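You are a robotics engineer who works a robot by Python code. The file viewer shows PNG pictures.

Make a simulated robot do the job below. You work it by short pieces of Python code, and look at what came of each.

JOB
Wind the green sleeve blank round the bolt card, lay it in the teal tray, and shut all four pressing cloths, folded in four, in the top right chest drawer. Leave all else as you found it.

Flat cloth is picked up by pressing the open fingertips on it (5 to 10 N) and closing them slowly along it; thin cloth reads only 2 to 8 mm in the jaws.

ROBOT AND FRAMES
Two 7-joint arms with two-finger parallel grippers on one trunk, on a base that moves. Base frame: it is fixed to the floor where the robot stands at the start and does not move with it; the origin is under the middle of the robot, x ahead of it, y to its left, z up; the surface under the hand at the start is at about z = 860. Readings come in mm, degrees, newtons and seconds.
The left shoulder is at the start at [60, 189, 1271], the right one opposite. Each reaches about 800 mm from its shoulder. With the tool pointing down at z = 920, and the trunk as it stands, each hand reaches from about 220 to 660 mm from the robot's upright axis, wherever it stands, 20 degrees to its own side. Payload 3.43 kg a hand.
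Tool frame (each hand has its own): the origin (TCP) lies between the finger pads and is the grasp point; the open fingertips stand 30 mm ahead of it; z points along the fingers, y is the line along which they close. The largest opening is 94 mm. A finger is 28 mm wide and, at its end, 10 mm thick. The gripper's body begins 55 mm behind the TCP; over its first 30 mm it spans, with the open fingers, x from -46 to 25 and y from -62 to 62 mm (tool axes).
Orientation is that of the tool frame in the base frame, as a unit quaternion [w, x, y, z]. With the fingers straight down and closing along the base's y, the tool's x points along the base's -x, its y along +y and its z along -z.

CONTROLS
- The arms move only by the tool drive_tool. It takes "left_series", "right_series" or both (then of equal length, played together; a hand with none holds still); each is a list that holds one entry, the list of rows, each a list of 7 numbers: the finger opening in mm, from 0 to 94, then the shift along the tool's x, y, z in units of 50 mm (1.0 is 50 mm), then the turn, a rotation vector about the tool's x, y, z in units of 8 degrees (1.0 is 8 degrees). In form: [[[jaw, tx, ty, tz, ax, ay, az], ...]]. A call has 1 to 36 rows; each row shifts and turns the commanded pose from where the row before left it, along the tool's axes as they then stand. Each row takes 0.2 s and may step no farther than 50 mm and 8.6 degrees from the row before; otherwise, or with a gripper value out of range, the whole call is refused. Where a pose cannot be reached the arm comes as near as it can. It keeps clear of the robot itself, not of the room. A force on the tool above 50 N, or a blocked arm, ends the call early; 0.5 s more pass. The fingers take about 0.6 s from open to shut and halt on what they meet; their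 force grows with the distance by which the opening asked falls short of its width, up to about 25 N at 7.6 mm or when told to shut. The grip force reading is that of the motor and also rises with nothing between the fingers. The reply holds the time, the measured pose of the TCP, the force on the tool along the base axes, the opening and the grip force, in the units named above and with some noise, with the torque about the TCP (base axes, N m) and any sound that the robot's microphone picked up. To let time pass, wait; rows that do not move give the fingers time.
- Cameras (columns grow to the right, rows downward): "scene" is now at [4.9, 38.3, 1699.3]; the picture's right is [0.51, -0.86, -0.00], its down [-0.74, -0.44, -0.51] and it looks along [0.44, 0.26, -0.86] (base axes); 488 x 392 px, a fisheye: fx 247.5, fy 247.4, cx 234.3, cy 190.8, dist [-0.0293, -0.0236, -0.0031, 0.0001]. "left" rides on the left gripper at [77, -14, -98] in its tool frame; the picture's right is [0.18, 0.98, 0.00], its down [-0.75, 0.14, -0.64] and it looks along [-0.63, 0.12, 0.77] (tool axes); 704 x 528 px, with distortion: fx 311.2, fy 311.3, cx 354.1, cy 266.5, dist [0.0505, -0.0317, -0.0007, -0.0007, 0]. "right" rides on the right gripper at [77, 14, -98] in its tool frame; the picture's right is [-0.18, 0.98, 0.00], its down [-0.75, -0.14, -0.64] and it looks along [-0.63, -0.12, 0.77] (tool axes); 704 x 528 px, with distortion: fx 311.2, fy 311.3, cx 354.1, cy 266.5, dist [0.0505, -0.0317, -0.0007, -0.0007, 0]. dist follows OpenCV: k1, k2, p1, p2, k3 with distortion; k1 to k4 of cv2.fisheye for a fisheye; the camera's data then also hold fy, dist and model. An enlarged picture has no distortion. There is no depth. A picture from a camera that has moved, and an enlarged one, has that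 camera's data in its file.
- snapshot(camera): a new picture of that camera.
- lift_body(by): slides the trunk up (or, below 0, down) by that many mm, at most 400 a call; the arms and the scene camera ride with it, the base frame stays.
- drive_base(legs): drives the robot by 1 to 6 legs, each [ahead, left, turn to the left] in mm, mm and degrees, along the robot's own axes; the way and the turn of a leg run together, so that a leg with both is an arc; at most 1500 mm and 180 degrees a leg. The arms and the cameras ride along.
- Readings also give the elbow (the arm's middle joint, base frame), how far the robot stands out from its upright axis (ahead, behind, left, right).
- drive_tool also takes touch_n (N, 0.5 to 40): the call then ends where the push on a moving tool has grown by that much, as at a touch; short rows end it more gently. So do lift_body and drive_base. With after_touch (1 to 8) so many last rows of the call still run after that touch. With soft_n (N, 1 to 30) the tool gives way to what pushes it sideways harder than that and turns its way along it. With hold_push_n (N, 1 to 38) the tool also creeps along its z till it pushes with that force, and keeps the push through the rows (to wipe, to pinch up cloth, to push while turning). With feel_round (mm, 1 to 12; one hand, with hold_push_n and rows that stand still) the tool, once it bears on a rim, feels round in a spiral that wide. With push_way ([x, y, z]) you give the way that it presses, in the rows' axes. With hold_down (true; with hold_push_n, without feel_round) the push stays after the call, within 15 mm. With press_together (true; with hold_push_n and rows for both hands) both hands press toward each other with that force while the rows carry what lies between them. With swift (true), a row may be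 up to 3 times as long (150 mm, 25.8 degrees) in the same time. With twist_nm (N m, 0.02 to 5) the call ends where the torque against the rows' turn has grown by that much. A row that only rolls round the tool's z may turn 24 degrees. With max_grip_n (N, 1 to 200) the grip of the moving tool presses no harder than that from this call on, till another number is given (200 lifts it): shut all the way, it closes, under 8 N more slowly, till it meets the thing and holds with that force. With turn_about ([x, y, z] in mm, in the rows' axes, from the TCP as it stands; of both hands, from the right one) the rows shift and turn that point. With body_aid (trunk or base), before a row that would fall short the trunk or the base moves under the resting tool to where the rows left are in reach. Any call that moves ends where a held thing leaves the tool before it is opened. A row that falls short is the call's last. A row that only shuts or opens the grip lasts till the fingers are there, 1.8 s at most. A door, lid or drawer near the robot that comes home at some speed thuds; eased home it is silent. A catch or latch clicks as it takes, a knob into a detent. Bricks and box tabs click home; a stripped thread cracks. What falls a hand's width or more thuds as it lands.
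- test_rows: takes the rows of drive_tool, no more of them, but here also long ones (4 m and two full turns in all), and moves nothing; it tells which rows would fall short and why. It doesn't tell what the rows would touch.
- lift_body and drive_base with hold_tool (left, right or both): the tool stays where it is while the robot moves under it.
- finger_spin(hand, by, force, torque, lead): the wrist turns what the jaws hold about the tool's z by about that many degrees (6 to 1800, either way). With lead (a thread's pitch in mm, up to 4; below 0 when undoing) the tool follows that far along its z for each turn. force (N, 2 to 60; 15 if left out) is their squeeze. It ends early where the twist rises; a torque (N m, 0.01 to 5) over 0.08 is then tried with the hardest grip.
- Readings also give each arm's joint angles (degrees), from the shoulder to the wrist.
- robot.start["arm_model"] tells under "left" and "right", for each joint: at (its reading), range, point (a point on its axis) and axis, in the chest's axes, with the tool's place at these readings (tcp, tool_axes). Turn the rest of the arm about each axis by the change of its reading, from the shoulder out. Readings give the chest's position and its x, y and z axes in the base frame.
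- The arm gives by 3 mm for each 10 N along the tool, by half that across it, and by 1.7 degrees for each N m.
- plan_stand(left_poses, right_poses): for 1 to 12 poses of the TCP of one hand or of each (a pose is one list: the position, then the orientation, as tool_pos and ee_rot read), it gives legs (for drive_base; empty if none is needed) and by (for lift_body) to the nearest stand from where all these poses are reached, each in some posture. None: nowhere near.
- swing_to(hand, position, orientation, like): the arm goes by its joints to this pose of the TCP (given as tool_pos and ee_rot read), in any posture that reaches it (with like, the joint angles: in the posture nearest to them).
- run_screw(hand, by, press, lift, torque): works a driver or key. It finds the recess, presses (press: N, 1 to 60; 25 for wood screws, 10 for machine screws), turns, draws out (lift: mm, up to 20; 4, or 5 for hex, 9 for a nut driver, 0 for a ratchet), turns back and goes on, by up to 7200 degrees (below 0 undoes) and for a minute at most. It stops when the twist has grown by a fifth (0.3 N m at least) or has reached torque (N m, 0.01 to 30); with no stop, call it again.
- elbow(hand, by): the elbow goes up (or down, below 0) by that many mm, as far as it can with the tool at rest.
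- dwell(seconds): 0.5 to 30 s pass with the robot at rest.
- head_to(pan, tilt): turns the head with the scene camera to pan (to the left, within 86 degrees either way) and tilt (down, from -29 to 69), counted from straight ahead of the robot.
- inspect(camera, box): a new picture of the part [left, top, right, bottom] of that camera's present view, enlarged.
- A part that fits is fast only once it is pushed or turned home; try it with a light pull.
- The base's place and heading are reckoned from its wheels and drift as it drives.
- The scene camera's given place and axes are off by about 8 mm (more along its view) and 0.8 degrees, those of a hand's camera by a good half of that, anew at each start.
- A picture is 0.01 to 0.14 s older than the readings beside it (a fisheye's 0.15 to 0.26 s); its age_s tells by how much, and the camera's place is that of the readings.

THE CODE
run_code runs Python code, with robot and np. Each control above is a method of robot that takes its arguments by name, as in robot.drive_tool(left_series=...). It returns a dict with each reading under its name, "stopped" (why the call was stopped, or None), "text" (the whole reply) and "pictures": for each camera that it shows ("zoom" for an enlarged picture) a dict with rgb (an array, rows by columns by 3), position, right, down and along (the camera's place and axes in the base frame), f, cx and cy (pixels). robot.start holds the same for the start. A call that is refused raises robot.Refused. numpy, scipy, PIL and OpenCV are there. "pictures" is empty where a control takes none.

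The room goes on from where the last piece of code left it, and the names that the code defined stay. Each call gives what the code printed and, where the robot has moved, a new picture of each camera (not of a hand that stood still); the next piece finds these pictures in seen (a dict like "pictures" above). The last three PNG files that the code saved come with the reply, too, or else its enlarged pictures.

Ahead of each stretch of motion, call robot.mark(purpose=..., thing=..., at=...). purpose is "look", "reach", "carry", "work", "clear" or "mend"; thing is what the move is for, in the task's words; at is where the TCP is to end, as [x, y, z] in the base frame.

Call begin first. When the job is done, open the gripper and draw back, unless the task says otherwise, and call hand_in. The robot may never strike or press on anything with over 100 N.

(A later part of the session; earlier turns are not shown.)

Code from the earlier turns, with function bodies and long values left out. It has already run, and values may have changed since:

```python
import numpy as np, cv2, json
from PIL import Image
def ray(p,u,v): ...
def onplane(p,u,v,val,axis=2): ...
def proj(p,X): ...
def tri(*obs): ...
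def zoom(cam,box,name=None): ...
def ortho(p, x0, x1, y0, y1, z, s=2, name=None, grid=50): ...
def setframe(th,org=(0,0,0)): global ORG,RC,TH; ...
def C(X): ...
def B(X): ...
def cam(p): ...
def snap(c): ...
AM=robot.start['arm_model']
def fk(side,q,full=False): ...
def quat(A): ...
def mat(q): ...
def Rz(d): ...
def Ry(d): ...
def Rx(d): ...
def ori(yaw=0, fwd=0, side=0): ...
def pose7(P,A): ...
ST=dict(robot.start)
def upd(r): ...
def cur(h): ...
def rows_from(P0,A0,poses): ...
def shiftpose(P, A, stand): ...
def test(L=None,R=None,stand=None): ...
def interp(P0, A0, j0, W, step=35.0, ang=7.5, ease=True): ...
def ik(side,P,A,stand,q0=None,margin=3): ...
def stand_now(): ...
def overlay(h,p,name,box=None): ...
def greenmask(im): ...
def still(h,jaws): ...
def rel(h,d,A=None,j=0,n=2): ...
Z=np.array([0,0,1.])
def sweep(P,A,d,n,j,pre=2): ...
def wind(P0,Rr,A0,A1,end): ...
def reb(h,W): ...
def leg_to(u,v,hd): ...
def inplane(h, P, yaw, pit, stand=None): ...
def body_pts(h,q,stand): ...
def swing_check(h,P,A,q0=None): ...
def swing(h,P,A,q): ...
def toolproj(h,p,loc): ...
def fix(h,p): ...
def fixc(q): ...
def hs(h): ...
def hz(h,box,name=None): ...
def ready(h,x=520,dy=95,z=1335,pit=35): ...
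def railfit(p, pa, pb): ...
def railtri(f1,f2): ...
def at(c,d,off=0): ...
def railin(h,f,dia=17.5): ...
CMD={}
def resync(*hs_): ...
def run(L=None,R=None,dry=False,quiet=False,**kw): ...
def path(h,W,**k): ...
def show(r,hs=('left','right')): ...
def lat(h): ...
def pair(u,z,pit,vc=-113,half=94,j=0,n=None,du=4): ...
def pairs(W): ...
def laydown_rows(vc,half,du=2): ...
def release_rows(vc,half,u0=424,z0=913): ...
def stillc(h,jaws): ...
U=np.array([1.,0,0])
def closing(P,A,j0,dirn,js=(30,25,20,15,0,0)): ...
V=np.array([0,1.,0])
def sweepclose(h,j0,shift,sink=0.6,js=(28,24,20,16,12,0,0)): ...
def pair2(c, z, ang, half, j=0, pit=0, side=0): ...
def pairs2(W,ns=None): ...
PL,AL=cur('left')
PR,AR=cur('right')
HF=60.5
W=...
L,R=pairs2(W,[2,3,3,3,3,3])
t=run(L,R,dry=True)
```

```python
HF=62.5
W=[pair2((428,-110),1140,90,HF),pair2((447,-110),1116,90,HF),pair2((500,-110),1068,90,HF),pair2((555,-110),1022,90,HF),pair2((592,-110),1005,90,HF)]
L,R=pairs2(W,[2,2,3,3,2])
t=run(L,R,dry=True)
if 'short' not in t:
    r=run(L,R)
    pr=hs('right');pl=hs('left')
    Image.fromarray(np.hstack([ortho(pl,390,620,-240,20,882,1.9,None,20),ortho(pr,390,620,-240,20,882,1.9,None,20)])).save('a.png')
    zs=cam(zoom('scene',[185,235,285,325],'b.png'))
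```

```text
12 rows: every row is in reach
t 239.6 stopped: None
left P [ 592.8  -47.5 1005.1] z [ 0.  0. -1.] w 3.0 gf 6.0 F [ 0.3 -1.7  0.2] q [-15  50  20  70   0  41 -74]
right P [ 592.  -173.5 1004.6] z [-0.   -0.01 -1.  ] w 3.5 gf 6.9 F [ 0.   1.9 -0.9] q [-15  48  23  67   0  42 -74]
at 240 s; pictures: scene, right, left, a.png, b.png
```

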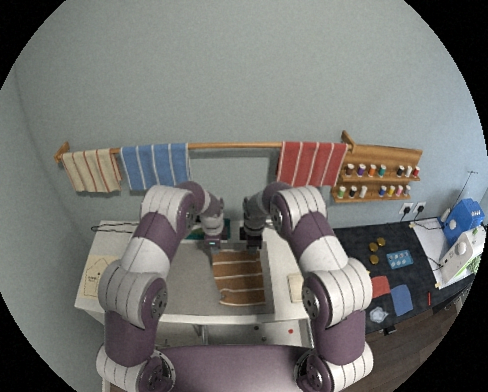

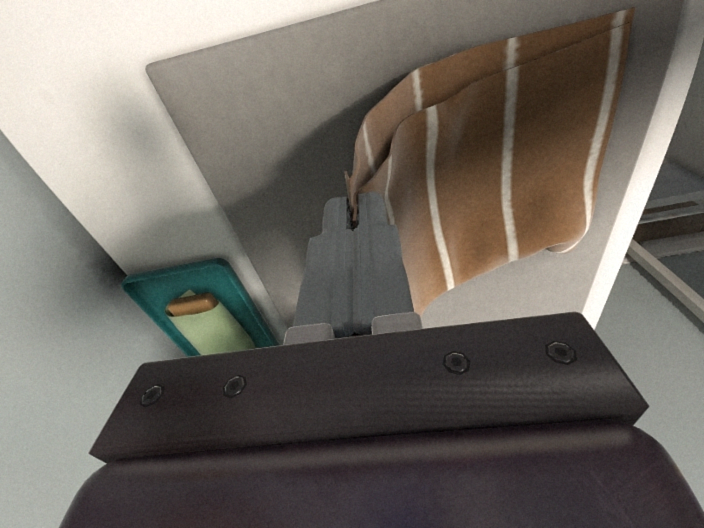

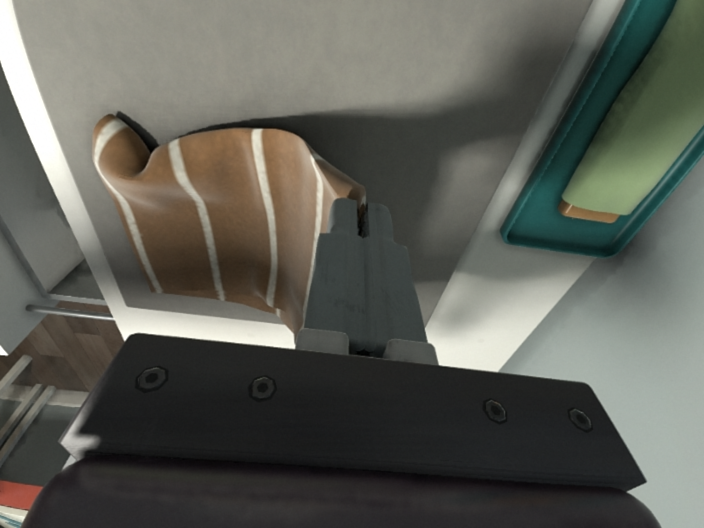

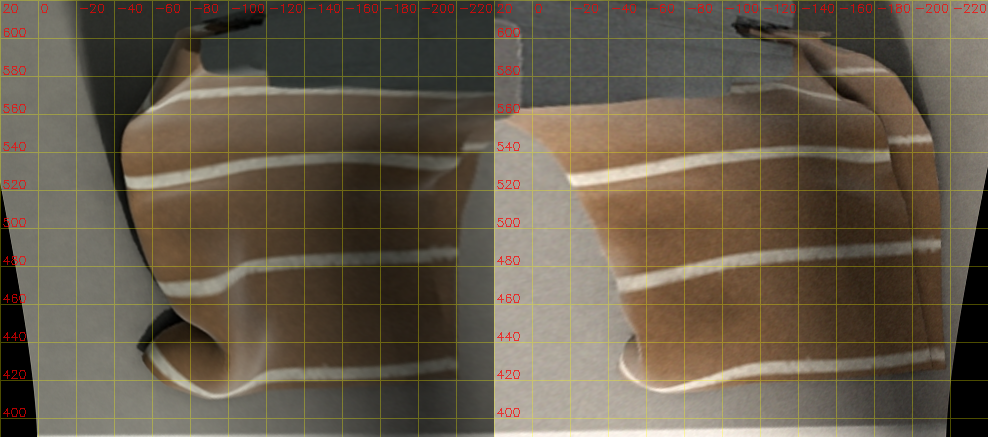

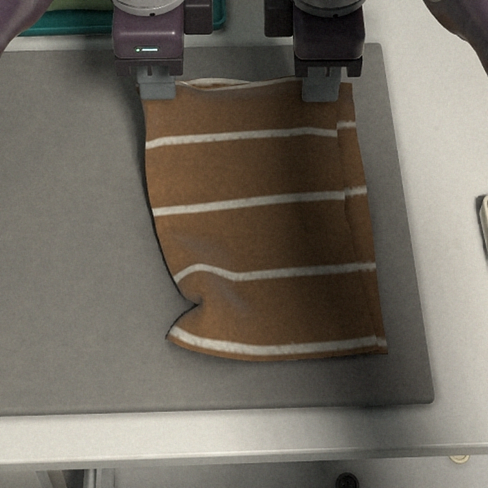

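```python
import inspect as _i
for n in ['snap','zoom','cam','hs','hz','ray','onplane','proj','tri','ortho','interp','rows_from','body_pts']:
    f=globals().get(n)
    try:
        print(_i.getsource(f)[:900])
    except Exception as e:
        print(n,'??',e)
ps=robot.snapshot(camera='scene')['pictures']['scene']
Image.fromarray(ps['rgb']).resize((976,784),Image.LANCZOS).save('s.png')
pl=robot.snapshot(camera='left')['pictures']['left'];Image.fromarray(pl['rgb']).save('l.png')
pr=robot.snapshot(camera='right')['pictures']['right'];Image.fromarray(pr['rgb']).save('r.png')
```

```text
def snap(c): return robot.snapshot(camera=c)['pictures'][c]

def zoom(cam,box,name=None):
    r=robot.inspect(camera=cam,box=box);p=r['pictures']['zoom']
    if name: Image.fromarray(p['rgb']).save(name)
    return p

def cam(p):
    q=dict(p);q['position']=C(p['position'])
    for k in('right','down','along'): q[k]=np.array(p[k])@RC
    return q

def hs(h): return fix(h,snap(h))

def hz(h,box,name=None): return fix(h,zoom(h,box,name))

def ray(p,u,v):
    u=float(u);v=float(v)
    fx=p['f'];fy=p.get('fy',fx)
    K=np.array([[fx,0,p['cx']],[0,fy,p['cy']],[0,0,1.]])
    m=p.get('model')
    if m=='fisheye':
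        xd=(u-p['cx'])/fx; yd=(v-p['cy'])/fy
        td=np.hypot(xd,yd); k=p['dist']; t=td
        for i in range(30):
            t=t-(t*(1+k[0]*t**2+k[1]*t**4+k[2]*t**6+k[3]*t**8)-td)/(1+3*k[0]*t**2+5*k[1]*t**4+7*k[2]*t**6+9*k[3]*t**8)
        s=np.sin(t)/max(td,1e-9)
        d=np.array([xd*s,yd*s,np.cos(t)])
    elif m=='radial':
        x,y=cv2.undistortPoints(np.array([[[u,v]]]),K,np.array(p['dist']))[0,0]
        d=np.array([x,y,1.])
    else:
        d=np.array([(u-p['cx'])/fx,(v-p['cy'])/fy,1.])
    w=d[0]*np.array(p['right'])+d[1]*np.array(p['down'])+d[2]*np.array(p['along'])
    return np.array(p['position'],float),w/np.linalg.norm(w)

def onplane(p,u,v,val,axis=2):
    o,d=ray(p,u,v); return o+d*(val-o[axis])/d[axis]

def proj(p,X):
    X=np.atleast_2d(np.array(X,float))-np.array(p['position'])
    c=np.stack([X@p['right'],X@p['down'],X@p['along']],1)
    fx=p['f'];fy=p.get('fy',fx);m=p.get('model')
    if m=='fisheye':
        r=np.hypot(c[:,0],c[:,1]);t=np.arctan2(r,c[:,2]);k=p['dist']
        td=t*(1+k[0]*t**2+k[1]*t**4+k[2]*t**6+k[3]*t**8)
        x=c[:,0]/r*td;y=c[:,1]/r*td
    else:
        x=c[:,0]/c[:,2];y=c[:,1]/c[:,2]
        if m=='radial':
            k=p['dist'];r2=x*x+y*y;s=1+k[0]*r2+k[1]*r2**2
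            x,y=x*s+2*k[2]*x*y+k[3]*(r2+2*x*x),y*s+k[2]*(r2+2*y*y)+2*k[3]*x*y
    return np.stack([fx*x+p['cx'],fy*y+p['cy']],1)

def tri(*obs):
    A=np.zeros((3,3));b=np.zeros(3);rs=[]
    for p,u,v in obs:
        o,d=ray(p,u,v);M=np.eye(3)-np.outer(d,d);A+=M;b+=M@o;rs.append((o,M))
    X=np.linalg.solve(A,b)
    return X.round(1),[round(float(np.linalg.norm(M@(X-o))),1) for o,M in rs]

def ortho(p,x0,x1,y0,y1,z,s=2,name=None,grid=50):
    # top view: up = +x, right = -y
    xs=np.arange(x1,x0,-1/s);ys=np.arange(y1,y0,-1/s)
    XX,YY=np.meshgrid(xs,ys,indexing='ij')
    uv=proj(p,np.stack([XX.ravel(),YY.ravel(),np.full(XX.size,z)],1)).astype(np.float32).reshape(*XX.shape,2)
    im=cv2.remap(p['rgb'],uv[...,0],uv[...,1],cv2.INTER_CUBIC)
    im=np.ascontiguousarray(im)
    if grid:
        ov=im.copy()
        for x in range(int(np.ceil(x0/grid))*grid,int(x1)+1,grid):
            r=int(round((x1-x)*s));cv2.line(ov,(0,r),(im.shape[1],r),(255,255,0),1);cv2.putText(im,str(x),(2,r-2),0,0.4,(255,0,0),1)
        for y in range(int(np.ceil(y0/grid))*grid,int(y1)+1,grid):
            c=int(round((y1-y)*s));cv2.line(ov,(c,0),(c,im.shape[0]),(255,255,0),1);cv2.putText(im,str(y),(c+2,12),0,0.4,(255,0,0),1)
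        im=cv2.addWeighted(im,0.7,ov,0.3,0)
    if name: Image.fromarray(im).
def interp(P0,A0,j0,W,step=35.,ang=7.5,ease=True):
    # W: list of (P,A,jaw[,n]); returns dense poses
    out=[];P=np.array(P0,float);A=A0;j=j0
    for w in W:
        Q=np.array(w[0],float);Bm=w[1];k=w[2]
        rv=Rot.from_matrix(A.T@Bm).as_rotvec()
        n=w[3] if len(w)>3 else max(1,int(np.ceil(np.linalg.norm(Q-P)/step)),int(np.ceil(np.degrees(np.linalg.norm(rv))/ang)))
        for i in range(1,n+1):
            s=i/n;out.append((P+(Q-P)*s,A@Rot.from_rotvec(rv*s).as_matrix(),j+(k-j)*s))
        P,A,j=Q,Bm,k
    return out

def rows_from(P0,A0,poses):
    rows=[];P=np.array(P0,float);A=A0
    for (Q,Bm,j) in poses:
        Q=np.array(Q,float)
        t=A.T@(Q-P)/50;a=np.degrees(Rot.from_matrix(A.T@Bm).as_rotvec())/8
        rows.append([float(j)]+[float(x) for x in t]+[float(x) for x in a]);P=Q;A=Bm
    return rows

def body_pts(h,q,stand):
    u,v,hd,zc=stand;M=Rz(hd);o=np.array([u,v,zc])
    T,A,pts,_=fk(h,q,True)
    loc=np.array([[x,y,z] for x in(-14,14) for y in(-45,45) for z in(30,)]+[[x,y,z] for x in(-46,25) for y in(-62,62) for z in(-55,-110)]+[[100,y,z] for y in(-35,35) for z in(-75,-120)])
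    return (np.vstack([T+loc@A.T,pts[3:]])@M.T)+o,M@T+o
at 240 s; pictures: s.png, l.png, r.png
```

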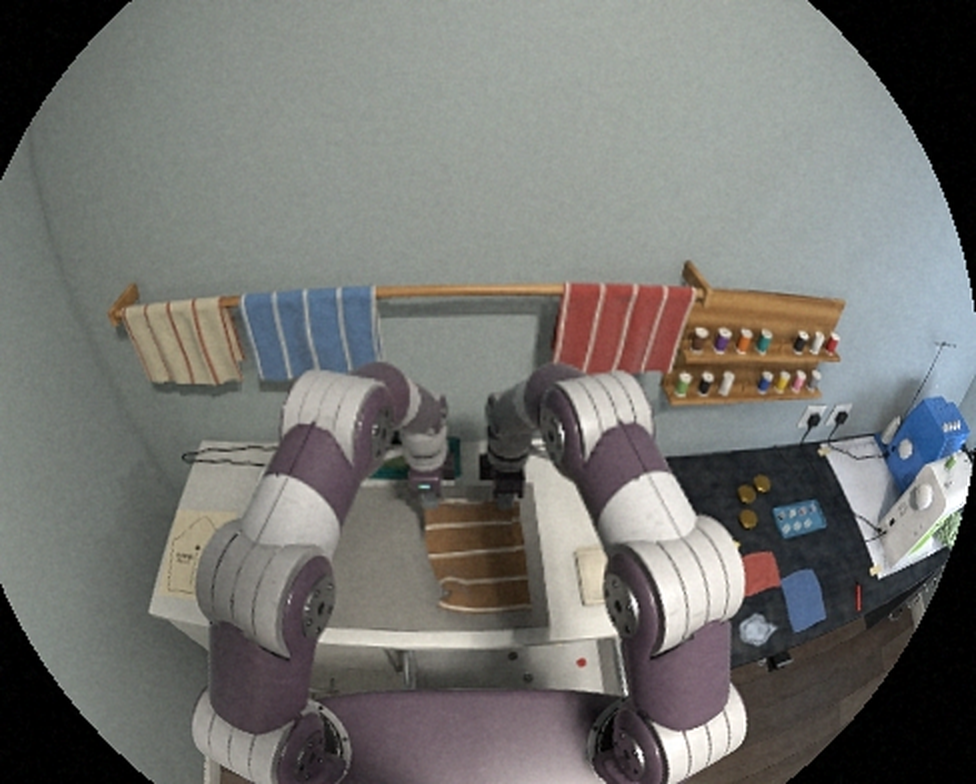

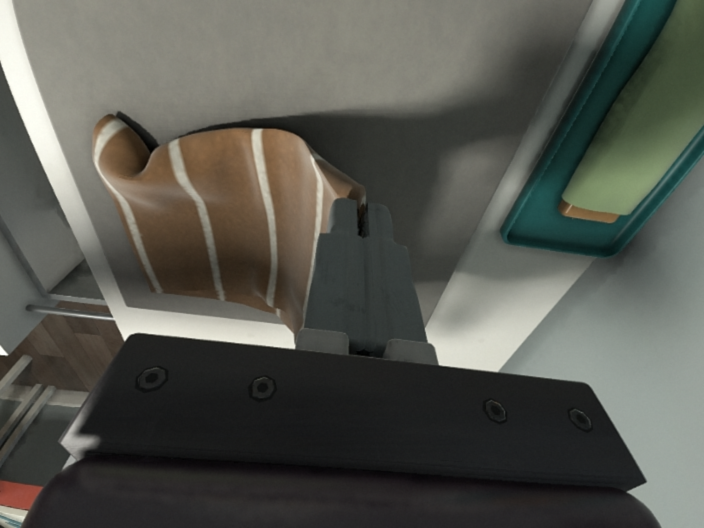

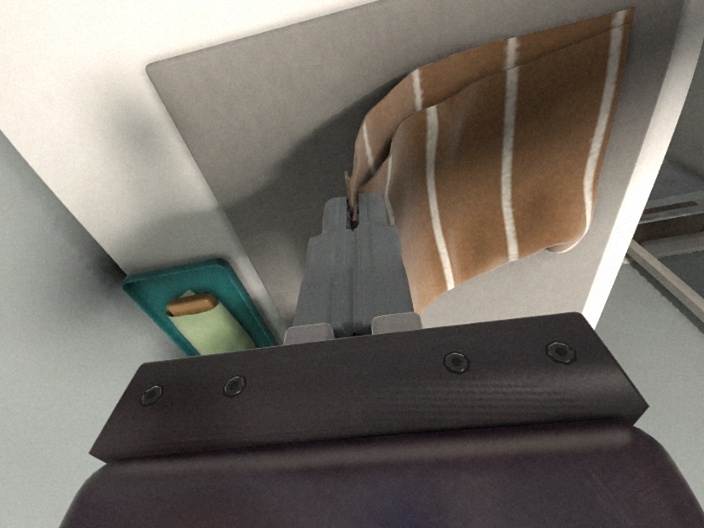

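```python
a=hz('left',[60,80,380,320],'a.png')
b=hz('right',[330,0,704,300],'b.png')
p=cam(zoom('scene',[180,220,300,320],'c.png'))
pl=hs('left');pr=hs('right')
o1=ortho(pl,380,640,-260,20,882,2,None,20);o2=ortho(pr,380,640,-260,20,882,2,None,20)
Image.fromarray(np.hstack([o1,o2])).save('c.png')
```

```text
at 240 s; pictures: a.png, b.png, c.png
```

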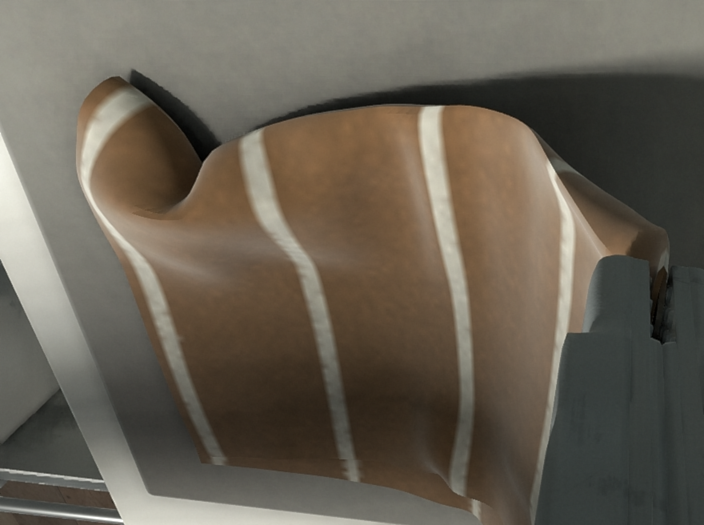

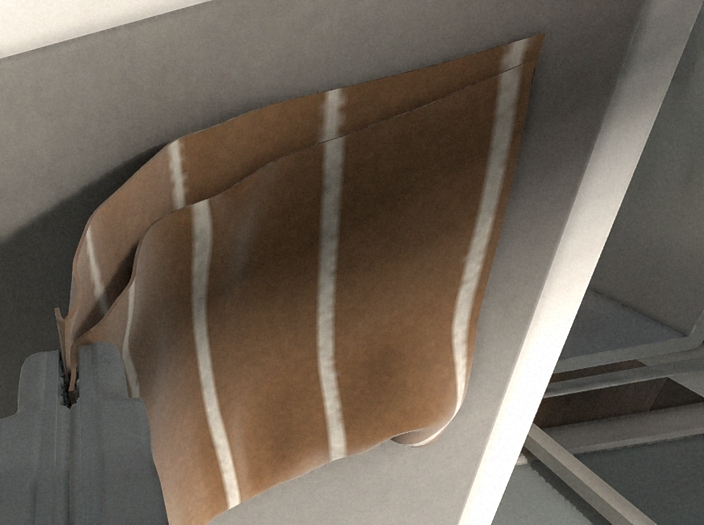

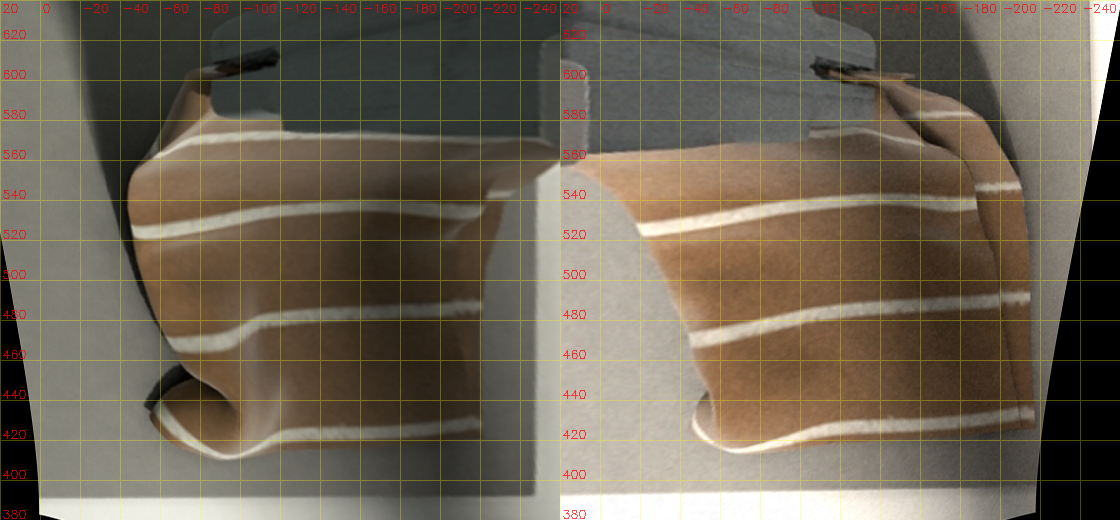

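```python
robot.mark(purpose='work',thing='brown pressing cloth',at=list(B([447,-122,920])))
W=[]
ths=[75,90,105,120,134,147,158,167,173]
for i,th in enumerate(ths):
    R_=104-8*(i+1)/len(ths)
    vc=-110-12*min(1,(i+1)/7)
    W.append(pair2((542+R_*np.cos(np.radians(th)),vc),880+30+R_*np.sin(np.radians(th)),90,61.5))
L,R=pairs2(W)
print([w[0].round() for w in L])
run(L,R,dry=True)
r=run(L,R)
pl=hs('left');pr=hs('right')
o1=ortho(pl,380,640,-260,20,884,2,None,20);o2=ortho(pr,380,640,-260,20,884,2,None,20)
Image.fromarray(np.hstack([o1,o2])).save('c.png')
```

```text
[array([ 569.,  -50., 1010.]), array([ 542.,  -52., 1012.]), array([ 516.,  -54., 1008.]), array([492., -55., 997.]), array([473., -57., 982.]), array([459., -59., 964.]), array([451., -60., 947.]), array([448., -60., 932.]), array([447., -60., 922.])]
9 rows: every row is in reach
t 242.6 stopped: None
left P [449.1 -59.6 921.7] z [ 0. -0. -1.] w 3.0 gf 5.8 F [-0.1 -0.2  0.6] q [-23  41  37  90   0  11 -66]
right P [ 446.8 -183.8  922.8] z [-0.   -0.01 -1.  ] w 3.5 gf 7.0 F [-0.1  0.8 -0.5] q [-19  38  42  89  -2  11 -69]
at 243 s; pictures: scene, right, left, c.png
```

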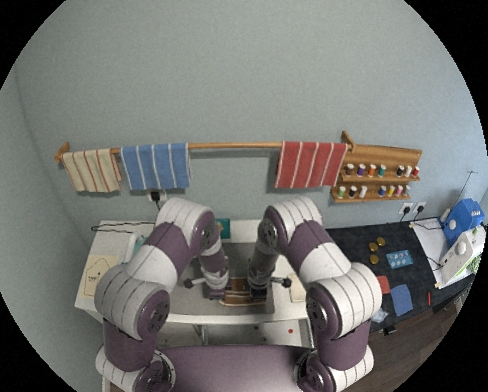

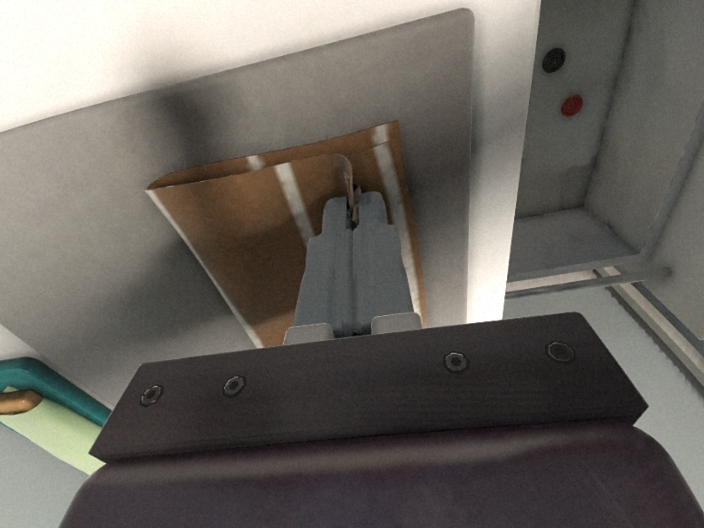

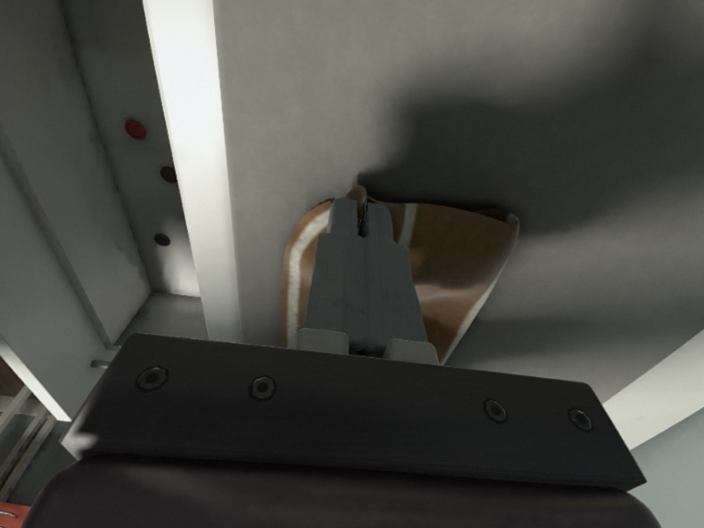

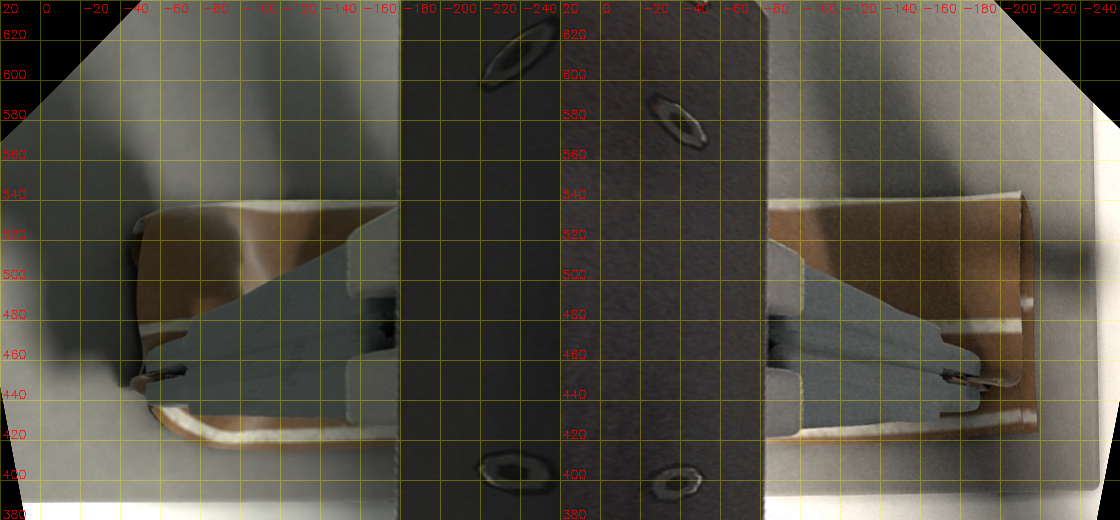

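```python
robot.mark(purpose='clear',thing='brown pressing cloth',at=list(B([500,-124,965])))
vc=-122
W=[pair2((445,vc),918.5,90,61.5,14),pair2((435,vc),918,90,61.5,20),pair2((421,vc),918.5,90,61.5,24),pair2((416,vc),940,90,61.5,28),pair2((435,vc),962,90,61.5,32),pair2((470,vc-1),970,90,61.5,34),pair2((505,vc-2),968,90,61.5,36)]
L,R=pairs2(W)
r=run(L,R)
pl=hs('left');pr=hs('right')
o1=ortho(pl,380,640,-260,20,884,2,None,20);o2=ortho(pr,380,640,-260,20,884,2,None,20)
Image.fromarray(np.hstack([o1,o2])).save('c.png')
```

```text
t 245.2 stopped: None
left P [505.  -62.6 967.2] z [ 0.    0.01 -1.  ] w 36.0 gf 0.1 F [-0.   0.3  0.1] q [-21  41  30  85  -1  24 -68]
right P [ 505.4 -185.6  967.8] z [-0. -0. -1.] w 35.5 gf 0.1 F [-0.3  0.6 -0.3] q [-16  38  35  84  -1  24 -73]
at 245 s; pictures: scene, right, left, c.png
```

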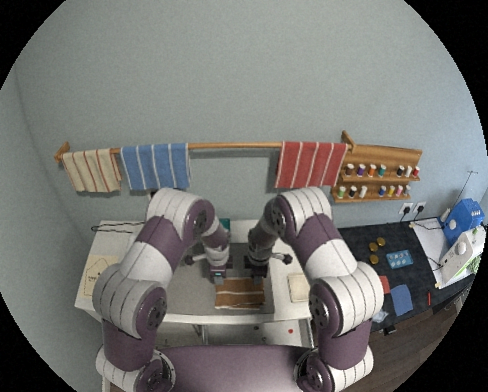

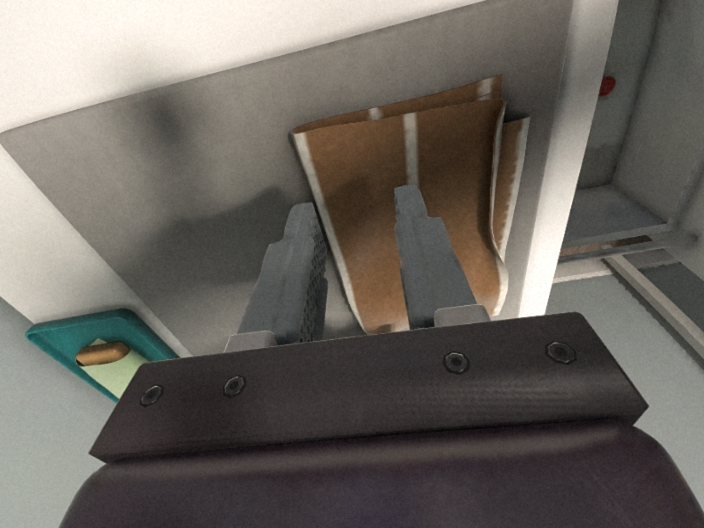

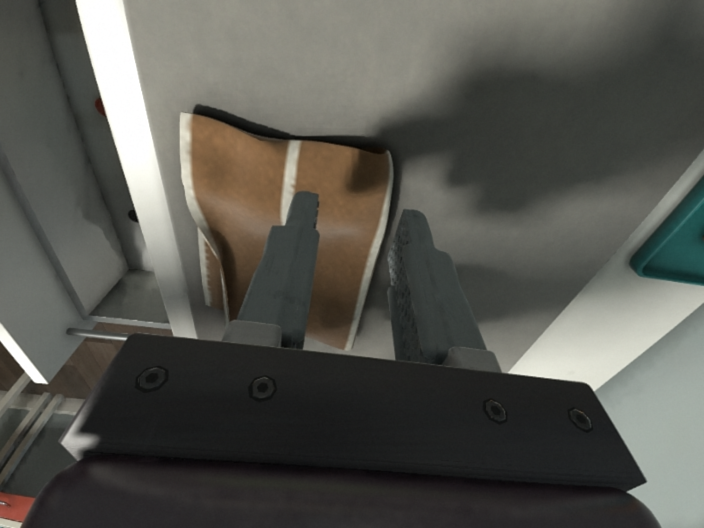

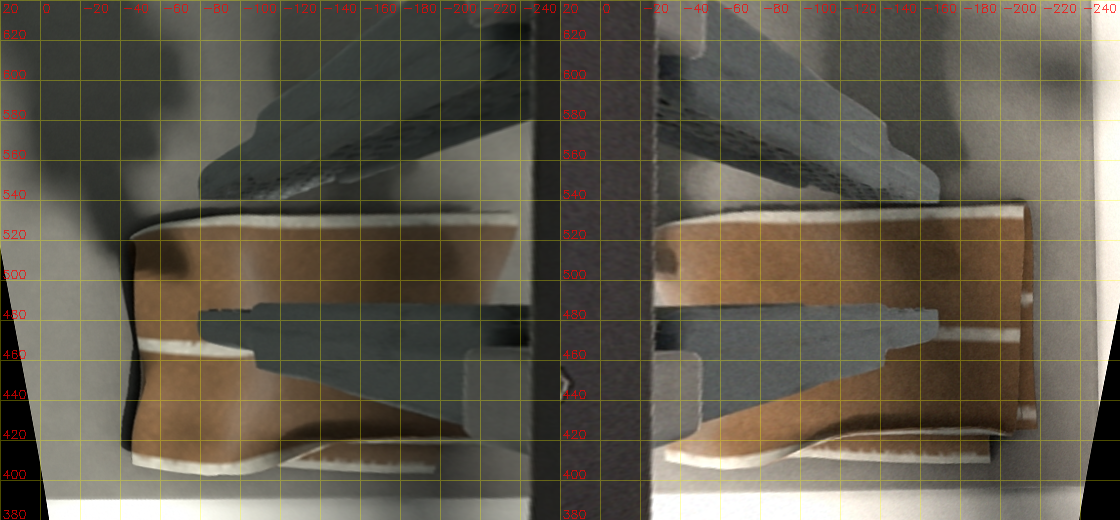

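```python
print(stand_now(),[ (k,ST[k]) for k in ST if 'stands' in k or 'trunk' in k])
print(AM['left']['range'])
def drawer_way(vc=-190,half=61.5,zf=665):
    return [pair2((500,-124),1060,90,half),pair2((380,-150),1060,90,half),pair2((260,vc),1040,90,half),pair2((245,vc),900,90,half),pair2((230,vc),zf+130,90,half),pair2((260,vc),zf+100,90,half,0,3),pair2((300,vc),zf+60,90,half,0,7),pair2((325,vc),zf+42,90,half,0,10)]
for st in [stand_now(),(65,-150,0,1268),(20,-150,0,1268),(-20,-170,0,1268),(-70,-180,0,1268)]:
    print('stand',st)
    for h,k in(('left',0),('right',1)):
        q=np.array(ST[h+'_joint angles'])
        for w in drawer_way():
            q,e,ea=ik(h,w[k][0],w[k][1],st,q)
            pts,T=body_pts(h,q,st)
            if w[k][0][2]<1000: print(' ',h,w[k][0].round(),q.round().astype(int),round(e,1),round(ea,1),'elbow',pts[16].round(),'wrist',pts[18].round())
```

```text
(np.float64(64.8), np.float64(-109.7), np.float64(-0.1), 1267.9) [('trunk travel left (down, up)', [-840.0, 150.0]), ('stands out', [490.0, 260.0, 270.0, 270.0])]
[[-129.0, 129.0], [-18.0, 155.0], [-26.0, 95.0], [2.0, 147.0], [-164.0, 164.0], [-115.0, 55.0], [-172.0, 172.0]]
stand (np.float64(64.8), np.float64(-109.7), np.float64(-0.1), 1267.9)
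  left [ 245. -128.  900.] [-60  34  51 104  -1  -9 -30] 0.0 0.0 elbow [ 250. -138. 1378.] wrist [ 245. -128. 1105.]
  left [ 230. -128.  795.] [-63  57  52  86   0 -15 -27] 0.0 0.0 elbow [ 247. -163. 1270.] wrist [ 230. -128. 1000.]
  left [ 260. -128.  765.] [-59  65  49  81   9 -16 -40] 0.0 0.0 elbow [ 266. -157. 1240.] wrist [ 249. -128.  970.]
  left [ 300. -128.  725.] [-54  77  41  74  19 -17 -55] 0.0 0.0 elbow [ 288. -146. 1200.] wrist [ 275. -128.  928.]
  left [ 325. -128.  707.] [-51  83  37  71  26 -18 -64] 0.0 0.0 elbow [ 298. -139. 1181.] wrist [ 290. -128.  909.]
  right [ 245. -252.  900.] [-21  23  73 110   0 -25 -69] 0.0 0.0 elbow [ 323. -221. 1364.] wrist [ 245. -251. 1105.]
  right [ 230. -252.  795.] [-24  50  76  85   0 -31 -66] 0.0 0.0 elbow [ 332. -206. 1249.] wrist [ 230. -251. 1000.]
  right [ 260. -252.  765.] [-21  57  74  77   2 -31 -71] 0.0 0.0 elbow [ 339. -218. 1225.] wrist [ 249. -251.  970.]
  right [ 300. -252.  725.] [-17  67  68  67   4 -30 -76] 0.0 0.0 elbow [ 344. -230. 1191.] wrist [ 275. -251.  928.]
  right [ 325. -252.  707.] [-16  72  66  62   6 -29 -79] 0.0 0.0 elbow [ 346. -235. 1175.] wrist [ 289. -251.  909.]
stand (65, -150, 0, 1268)
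  left [ 245. -128.  900.] [-54  32  56 108   0 -15 -36] 0.0 0.0 elbow [ 267. -159. 1375.] wrist [ 245. -128. 1105.]
  left [ 230. -128.  795.] [-57  56  57  88   0 -21 -32] 0.0 0.0 elbow [ 265. -184. 1265.] wrist [ 230. -128. 1000.]
  left [ 260. -128.  765.] [-53  63  54  82   6 -21 -43] 0.0 0.0 elbow [ 284. -174. 1236.] wrist [ 249. -128.  970.]
  left [ 300. -128.  725.] [-48  74  49  74  14 -21 -56] 0.0 0.0 elbow [ 303. -160. 1198.] wrist [ 275. -128.  928.]
  left [ 325. -128.  707.] [-45  79  45  70  19 -22 -63] 0.0 0.0 elbow [ 312. -151. 1180.] wrist [ 290. -128.  909.]
  right [ 245. -252.  900.] [-36  25  69 109   0 -23 -54] 0.0 0.0 elbow [ 304. -209. 1368.] wrist [ 245. -251. 1105.]
  right [ 230. -252.  795.] [-40  51  71  87   0 -29 -50] 0.0 0.0 elbow [ 308. -187. 1253.] wrist [ 230. -251. 1000.]
  right [ 260. -252.  765.] [-35  59  69  79   4 -29 -58] 0.0 0.0 elbow [ 321. -201. 1228.] wrist [ 249. -251.  970.]
  right [ 300. -252.  725.] [-30  69  63  69   8 -28 -67] 0.0 0.0 elbow [ 333. -218. 1193.] wrist [ 275. -251.  928.]
  right [ 325. -252.  707.] [-28  74  60  64  10 -28 -71] 0.0 0.0 elbow [ 337. -226. 1176.] wrist [ 289. -251.  909.]
stand (20, -150, 0, 1268)
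  left [ 245. -128.  900.] [-45  34  52 104   0 -10 -45] 0.0 0.0 elbow [ 254. -138. 1377.] wrist [ 245. -128. 1105.]
  left [ 230. -128.  795.] [-48  57  53  87   0 -17 -42] 0.0 0.0 elbow [ 260. -162. 1269.] wrist [ 230. -128. 1000.]
  left [ 260. -128.  765.] [-44  64  50  80   7 -17 -52] 0.0 0.0 elbow [ 274. -153. 1240.] wrist [ 249. -128.  970.]
  left [ 300. -128.  725.] [-40  76  43  72  15 -17 -65] 0.0 0.0 elbow [ 288. -140. 1201.] wrist [ 275. -128.  928.]
  left [ 325. -128.  707.] [-38  81  39  68  21 -18 -72] 0.0 0.0 elbow [ 295. -133. 1182.] wrist [ 290. -128.  909.]
  right [ 245. -252.  900.] [-28  28  63 106   0 -16 -62] 0.0 0.0 elbow [ 283. -231. 1374.] wrist [ 245. -251. 1105.]
  right [ 230. -252.  795.] [-30  52  65  86   0 -23 -60] 0.0 0.0 elbow [ 295. -214. 1262.] wrist [ 230. -251. 1000.]
  right [ 260. -252.  765.] [-27  60  62  78   3 -23 -66] 0.0 0.0 elbow [ 304. -223. 1236.] wrist [ 249. -251.  970.]
  right [ 300. -252.  725.] [-24  70  57  68   8 -22 -73] 0.0 0.0 elbow [ 311. -235. 1198.] wrist [ 275. -251.  928.]
  right [ 325. -252.  707.] [-23  76  54  63  10 -22 -77] 0.0 0.0 elbow [ 313. -241. 1180.] wrist [ 289. -251.  909.]
stand (-20, -170, 0, 1268)
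  left [ 245. -128.  900.] [-35  35  50 102  -1  -7 -54] 0.0 0.0 elbow [ 244. -128. 1378.] wrist [ 245. -128. 1105.]
  left [ 230. -128.  795.] [-37  57  51  86   0 -14 -52] 0.0 0.0 elbow [ 255. -148. 1271.] wrist [ 230. -128. 1000.]
  left [ 260. -128.  765.] [-35  65  47  79   7 -14 -62] 0.0 0.0 elbow [ 266. -140. 1242.] wrist [ 249. -128.  970.]
  left [ 300. -128.  725.] [-32  77  40  71  15 -14 -73] 0.0 0.0 elbow [ 276. -130. 1201.] wrist [ 275. -128.  929.]
  left [ 325. -128.  707.] [-30  83  36  66  20 -15 -80] 0.0 0.0 elbow [ 280. -123. 1181.] wrist [ 290. -128.  909.]
  right [ 245. -252.  900.] [-28  32  56 102   0  -9 -62] 0.0 0.0 elbow [ 254. -247. 1378.] wrist [ 245. -251. 1105.]
  right [ 230. -252.  795.] [-29  55  57  85   0 -17 -61] 0.0 0.0 elbow [ 268. -230. 1269.] wrist [ 230. -251. 1000.]
  right [ 260. -252.  765.] [-27  62  54  77   5 -16 -68] 0.0 0.0 elbow [ 276. -238. 1241.] wrist [ 249. -251.  970.]
  right [ 300. -252.  725.] [-25  74  48  68  11 -16 -76] 0.0 0.0 elbow [ 283. -248. 1201.] wrist [ 275. -251.  928.]
  right [ 325. -252.  707.] [-23  79  44  63  14 -16 -81] 0.0 0.0 elbow [ 286. -253. 1182.] wrist [ 289. -251.  909.]
stand (-70, -180, 0, 1268)
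  left [ 245. -128.  900.] [-28  40  42  99  -2  -2 -60] 0.0 0.0 elbow [ 221. -116. 1376.] wrist [ 245. -128. 1105.]
  left [ 230. -128.  795.] [-30  61  44  84   0  -9 -60] 0.0 0.0 elbow [ 235. -132. 1273.] wrist [ 230. -128. 1000.]
  left [ 260. -128.  765.] [-28  70  38  78   9  -9 -71] 0.0 0.0 elbow [ 244. -126. 1242.] wrist [ 249. -128.  970.]
  left [ 300. -128.  725.] [-26  83  28  71  19  -9 -84] 0.0 0.0 elbow [ 253. -118. 1200.] wrist [ 275. -128.  929.]
  left [ 325. -128.  707.] [-24  90  22  68  26  -9 -91] 0.0 0.0 elbow [ 255. -113. 1179.] wrist [ 290. -128.  909.]
  right [ 245. -252.  900.] [-25  56  14 119   0  -9 -65] 0.0 0.0 elbow [ 255. -247. 1378.] wrist [ 245. -251. 1105.]
  right [ 230. -252.  795.] [-26  75  16 105   0 -16 -64] 0.0 0.0 elbow [ 268. -233. 1269.] wrist [ 230. -251. 1000.]
  right [ 260. -252.  765.] [-24  82  14  97   5 -15 -70] 0.0 0.0 elbow [ 272. -241. 1241.] wrist [ 249. -251.  970.]
  right [ 300. -252.  725.] [-22  91  10  86  11 -14 -79] 0.0 0.0 elbow [ 273. -252. 1201.] wrist [ 275. -251.  928.]
  right [ 325. -252.  707.] [-21  96   7  80  16 -13 -85] 0.0 0.0 elbow [ 272. -258. 1181.] wrist [ 289. -251.  909.]
at 245 s; pictures: none, as the robot has not moved
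```

```python
for st in [(-40,-190,0,1268),(-90,-190,0,1268),(-140,-190,0,1268),(-140,-150,0,1268),(-190,-190,0,1268)]:
    Wd=drawer_way()[2:]
    L,R=pairs2(Wd)
    print(st,test(L,R,stand=st))
    for h,k in(('left',0),('right',1)):
        q=np.array(ST[h+'_joint angles'])
        for w in Wd[2::3]:
            q,e,ea=ik(h,w[k][0],w[k][1],st,q)
            pts,T=body_pts(h,q,st)
            print(' ',h,w[k][0].round(),q.round().astype(int),round(e,1),round(ea,1),'elbow',pts[16].round(),'wrist',pts[18].round())
```

```text
(-40, -190, 0, 1268) every row is in reach
  left [ 230. -128.  795.] [-31  58  51  85   0 -13 -59] 0.0 0.0 elbow [ 253. -143. 1271.] wrist [ 230. -128. 1000.]
  left [ 325. -128.  707.] [-25  84  33  66  18 -14 -83] 0.0 0.0 elbow [ 274. -122. 1181.] wrist [ 290. -128.  909.]
  right [ 230. -252.  795.] [-31  56  54  82   0 -12 -59] 0.0 0.0 elbow [ 248. -240. 1272.] wrist [ 230. -251. 1000.]
  right [ 325. -252.  707.] [-25  83  35  65  19 -13 -84] 0.0 0.0 elbow [ 272. -260. 1181.] wrist [ 289. -252.  909.]
(-90, -190, 0, 1268) every row is in reach
  left [ 230. -128.  795.] [-26  60  45  80  -1  -5 -63] 0.0 0.0 elbow [ 222. -125. 1273.] wrist [ 230. -128. 1000.]
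  left [ 325. -128.  707.] [-22  93  15  69  28  -8 -97] 0.0 0.0 elbow [ 246. -111. 1178.] wrist [ 290. -128.  909.]
  right [ 230. -252.  795.] [-26  59  48  78   0  -4 -64] 0.0 0.0 elbow [ 217. -258. 1272.] wrist [ 230. -251. 1000.]
  right [ 325. -252.  707.] [-22  93  16  68  30  -7 -98] 0.0 0.0 elbow [ 245. -269. 1177.] wrist [ 289. -252.  909.]
(-140, -190, 0, 1268) every row is in reach
  left [ 230. -128.  795.] [-22  64  39  75   1   3 -69] 0.0 0.0 elbow [ 187. -111. 1269.] wrist [ 230. -128. 1000.]
  left [ 325. -128.  707.] [-19  90  33  39 -20   9 -52] 0.0 0.0 elbow [ 178.  -90. 1155.] wrist [ 290. -128.  909.]
  right [ 230. -252.  795.] [-22  63  42  72   0   3 -68] 0.0 0.0 elbow [ 183. -271. 1268.] wrist [ 230. -251. 1000.]
  right [ 325. -252.  707.] [-19  90  34  38 -19  10 -52] 0.0 0.0 elbow [ 176. -291. 1154.] wrist [ 289. -251.  909.]
(-140, -150, 0, 1268) every row is in reach
  left [ 230. -128.  795.] [-28  66  36  72   1   6 -62] 0.0 0.0 elbow [ 176. -100. 1266.] wrist [ 230. -128. 1000.]
  left [ 325. -128.  707.] [-24  94  26  40 -19  12 -47] 0.0 0.0 elbow [ 173.  -76. 1150.] wrist [ 290. -128.  909.]
  right [ 230. -252.  795.] [-16  61  44  74   0   1 -74] 0.0 0.0 elbow [ 191. -262. 1270.] wrist [ 230. -251. 1000.]
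  right [ 325. -252.  707.] [-13  87  37  39 -18   8 -59] 0.0 0.0 elbow [ 181. -277. 1158.] wrist [ 289. -251.  909.]
(-190, -190, 0, 1268) every row is in reach
  left [ 230. -128.  795.] [-19  70  32  68   0  11 -71] 0.0 0.0 elbow [ 149. -100. 1259.] wrist [ 230. -128. 1000.]
  left [ 325. -128.  707.] [-17 104  12  36  -9  19 -65] 0.0 0.0 elbow [ 139.  -83. 1131.] wrist [ 290. -128.  909.]
  right [ 230. -252.  795.] [-19  68  35  65   0  12 -71] 0.0 0.0 elbow [ 146. -281. 1258.] wrist [ 230. -251. 1000.]
  right [ 325. -252.  707.] [-17 103  14  35  -9  19 -65] 0.0 0.0 elbow [ 137. -298. 1130.] wrist [ 289. -251.  909.]
at 245 s; pictures: scene
```

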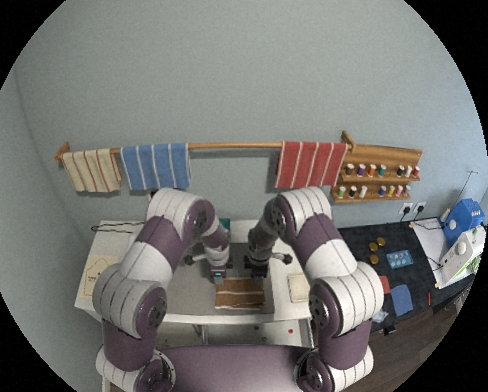

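```python
robot.mark(purpose='reach',thing='brown pressing cloth',at=list(B([522,-130,909])))
AL=ori(-90,-4);AR=ori(90,-4)
L=path('left',[([519,-68,935],AL,36,2),([519.6,-68.5,913],AL,36,2)]);R=path('right',[([524,-191,935],AR,36,2),([524.6,-191.5,913],AR,36,2)])
r=run(L,R)
pl=hs('left');pr=hs('right')
o1=ortho(pl,460,580,-140,-20,882,4,None,20);o2=ortho(pr,460,580,-240,-120,882,4,None,20)
Image.fromarray(np.hstack([o1,o2])).save('c.png')
```

```text
t 247.1 stopped: None
left P [519.7 -69.  912.6] z [-0.07  0.01 -1.  ] w 36.0 gf 0.0 F [0.  0.1 0.1] q [-20  54  27  73   2  28 -71]
right P [ 524.4 -192.   912.9] z [-0.07 -0.01 -1.  ] w 35.5 gf 0.0 F [ 0.2  0.7 -0.5] q [-14  52  32  73   1  28 -77]
at 247 s; pictures: scene, right, left, c.png
```

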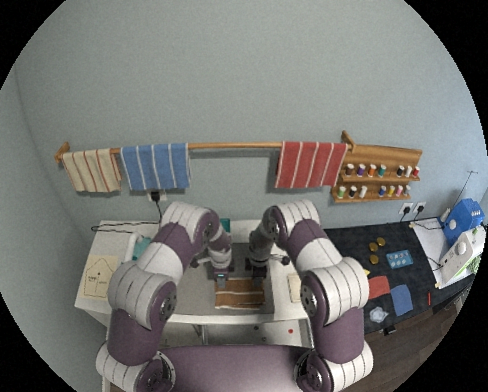

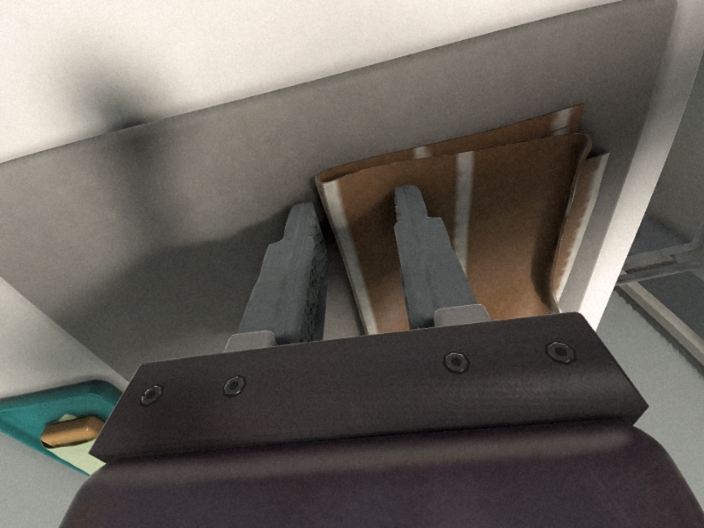

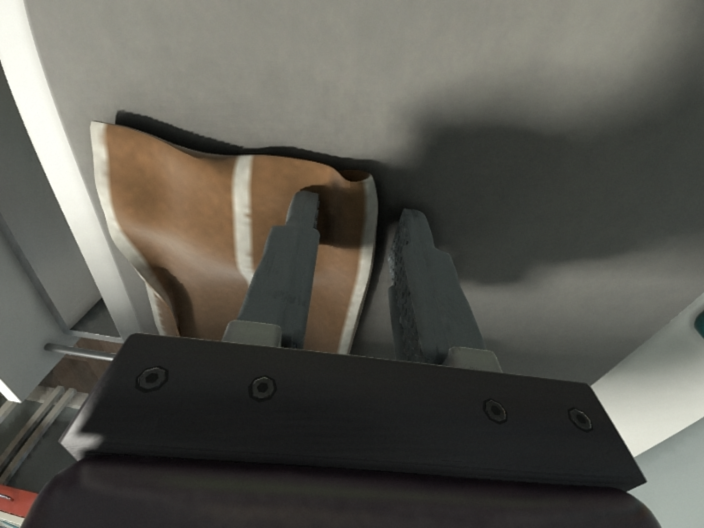

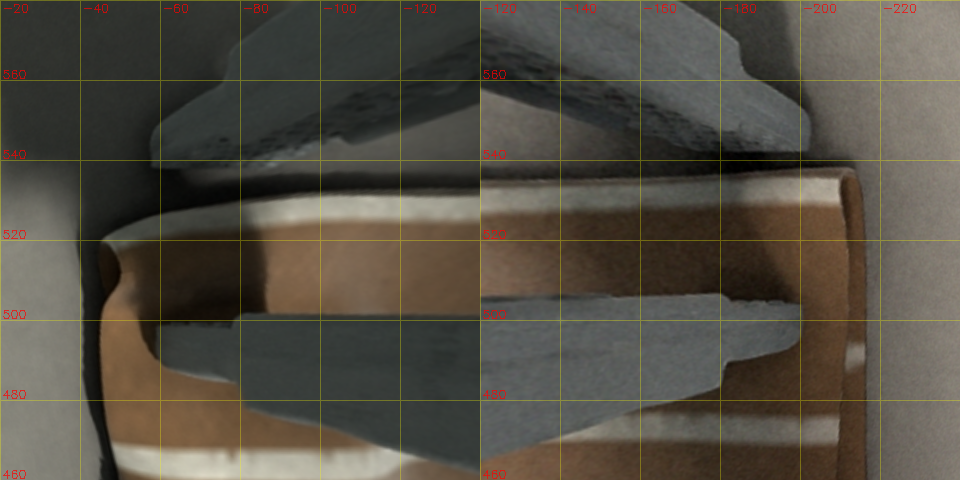

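```python
L=[(CMD['left'][0],AL,36)]*3;R=[(CMD['right'][0],AR,36)]*3
r=run(L,R,hold_push_n=5)
print(CMD['left'][0],CMD['right'][0])
sh=-U*12
r=run(sweepclose('left',36,sh,js=(31,26,21,16,12,0,0)),sweepclose('right',36,sh,js=(31,26,21,16,12,0,0)),max_grip_n=200)
```

```text
t 248.1 stopped: None
left P [518.8 -68.5 908.2] z [-0.07  0.01 -1.  ] w 36.0 gf 0.0 F [-0.1  0.2  0.3] q [-20  55  28  73   2  28 -71]
right P [ 524.3 -192.4  908.6] z [-0.07 -0.01 -1.  ] w 35.5 gf 0.1 F [0.3 1.2 1.1] q [-14  52  32  72   1  28 -77]
[518.70381918 -68.45293337 906.70331858] [ 524.14570491 -192.41243954  907.10390078]
t 249.9 stopped: None
left P [506.9 -68.8 907.8] z [-0.07  0.   -1.  ] w 11.0 gf 23.0 F [ 1.  -0.   1.8] q [-21  53  29  75   2  26 -71]
right P [ 513.4 -192.   908.8] z [-0.08 -0.   -1.  ] w 10.2 gf 23.8 F [2.2 1.1 4.8] q [-14  51  33  74   2  26 -77]
at 250 s; pictures: scene, right, left
```

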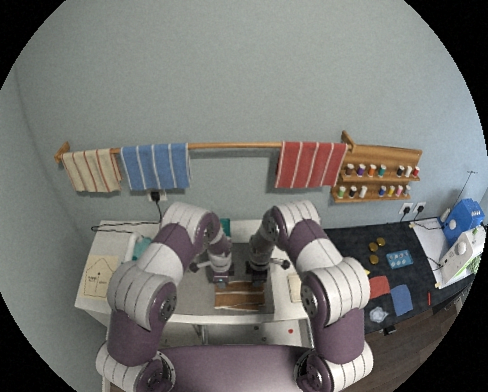

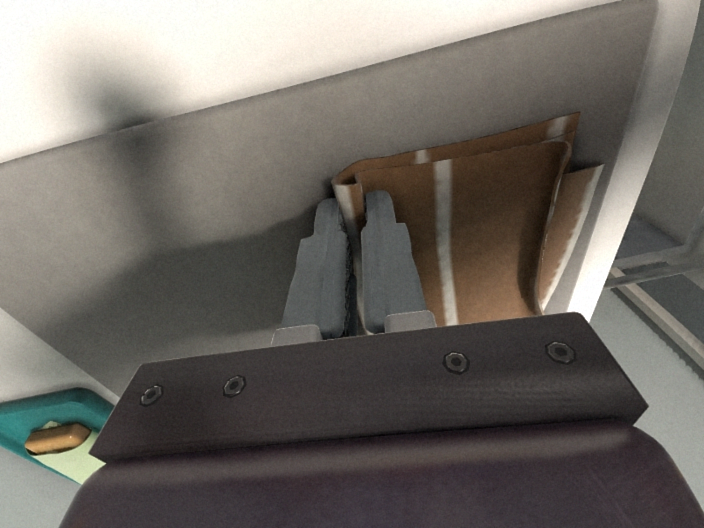

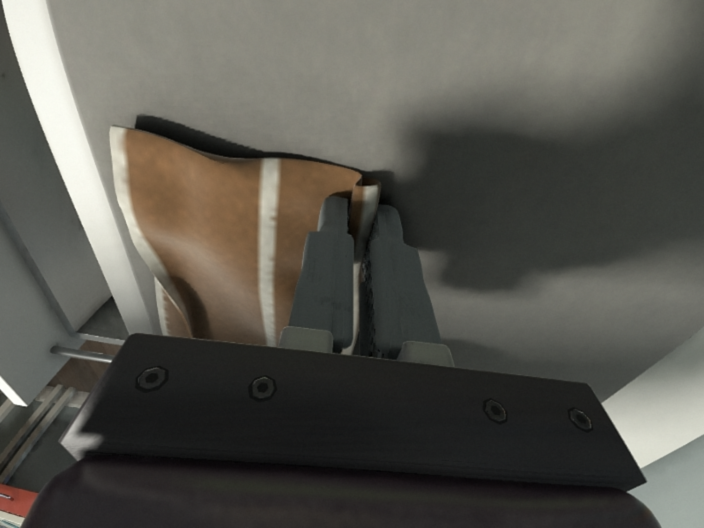

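```python
robot.mark(purpose='carry',thing='brown pressing cloth',at=list(B([320,-190,710])))
uL,uR=506.9,512.5
def pr_(du,z,pit=0,j=0,vc=-130.3,half=61.7): return ([uL+du,vc+half,z],ori(-90,pit),j),([uR+du,vc-half,z],ori(90,pit),j)
W=[pr_(0,914,-4),pr_(-3,932,-3),pr_(-12,960,-1),pr_(-28,990),pr_(-45,1020),pr_(-55,1050)]
L,R=pairs2(W)
r=run(L,R)
p=cam(zoom('scene',[180,220,300,320],'c.png'))
```

```text
t 251.6 stopped: None
left P [ 451.3  -68.2 1051.7] z [-0.   -0.01 -1.  ] w 10.8 gf 23.1 F [ 0.5  0.1 -0.1] q [-24  22  31 100   1  27 -66]
right P [ 457.3 -192.5 1051. ] z [-0.  0. -1.] w 10.0 gf 23.1 F [ 0.1  1.  -0.6] q [-17  19  35  99   0  27 -74]
at 252 s; pictures: scene, right, left, c.png
```

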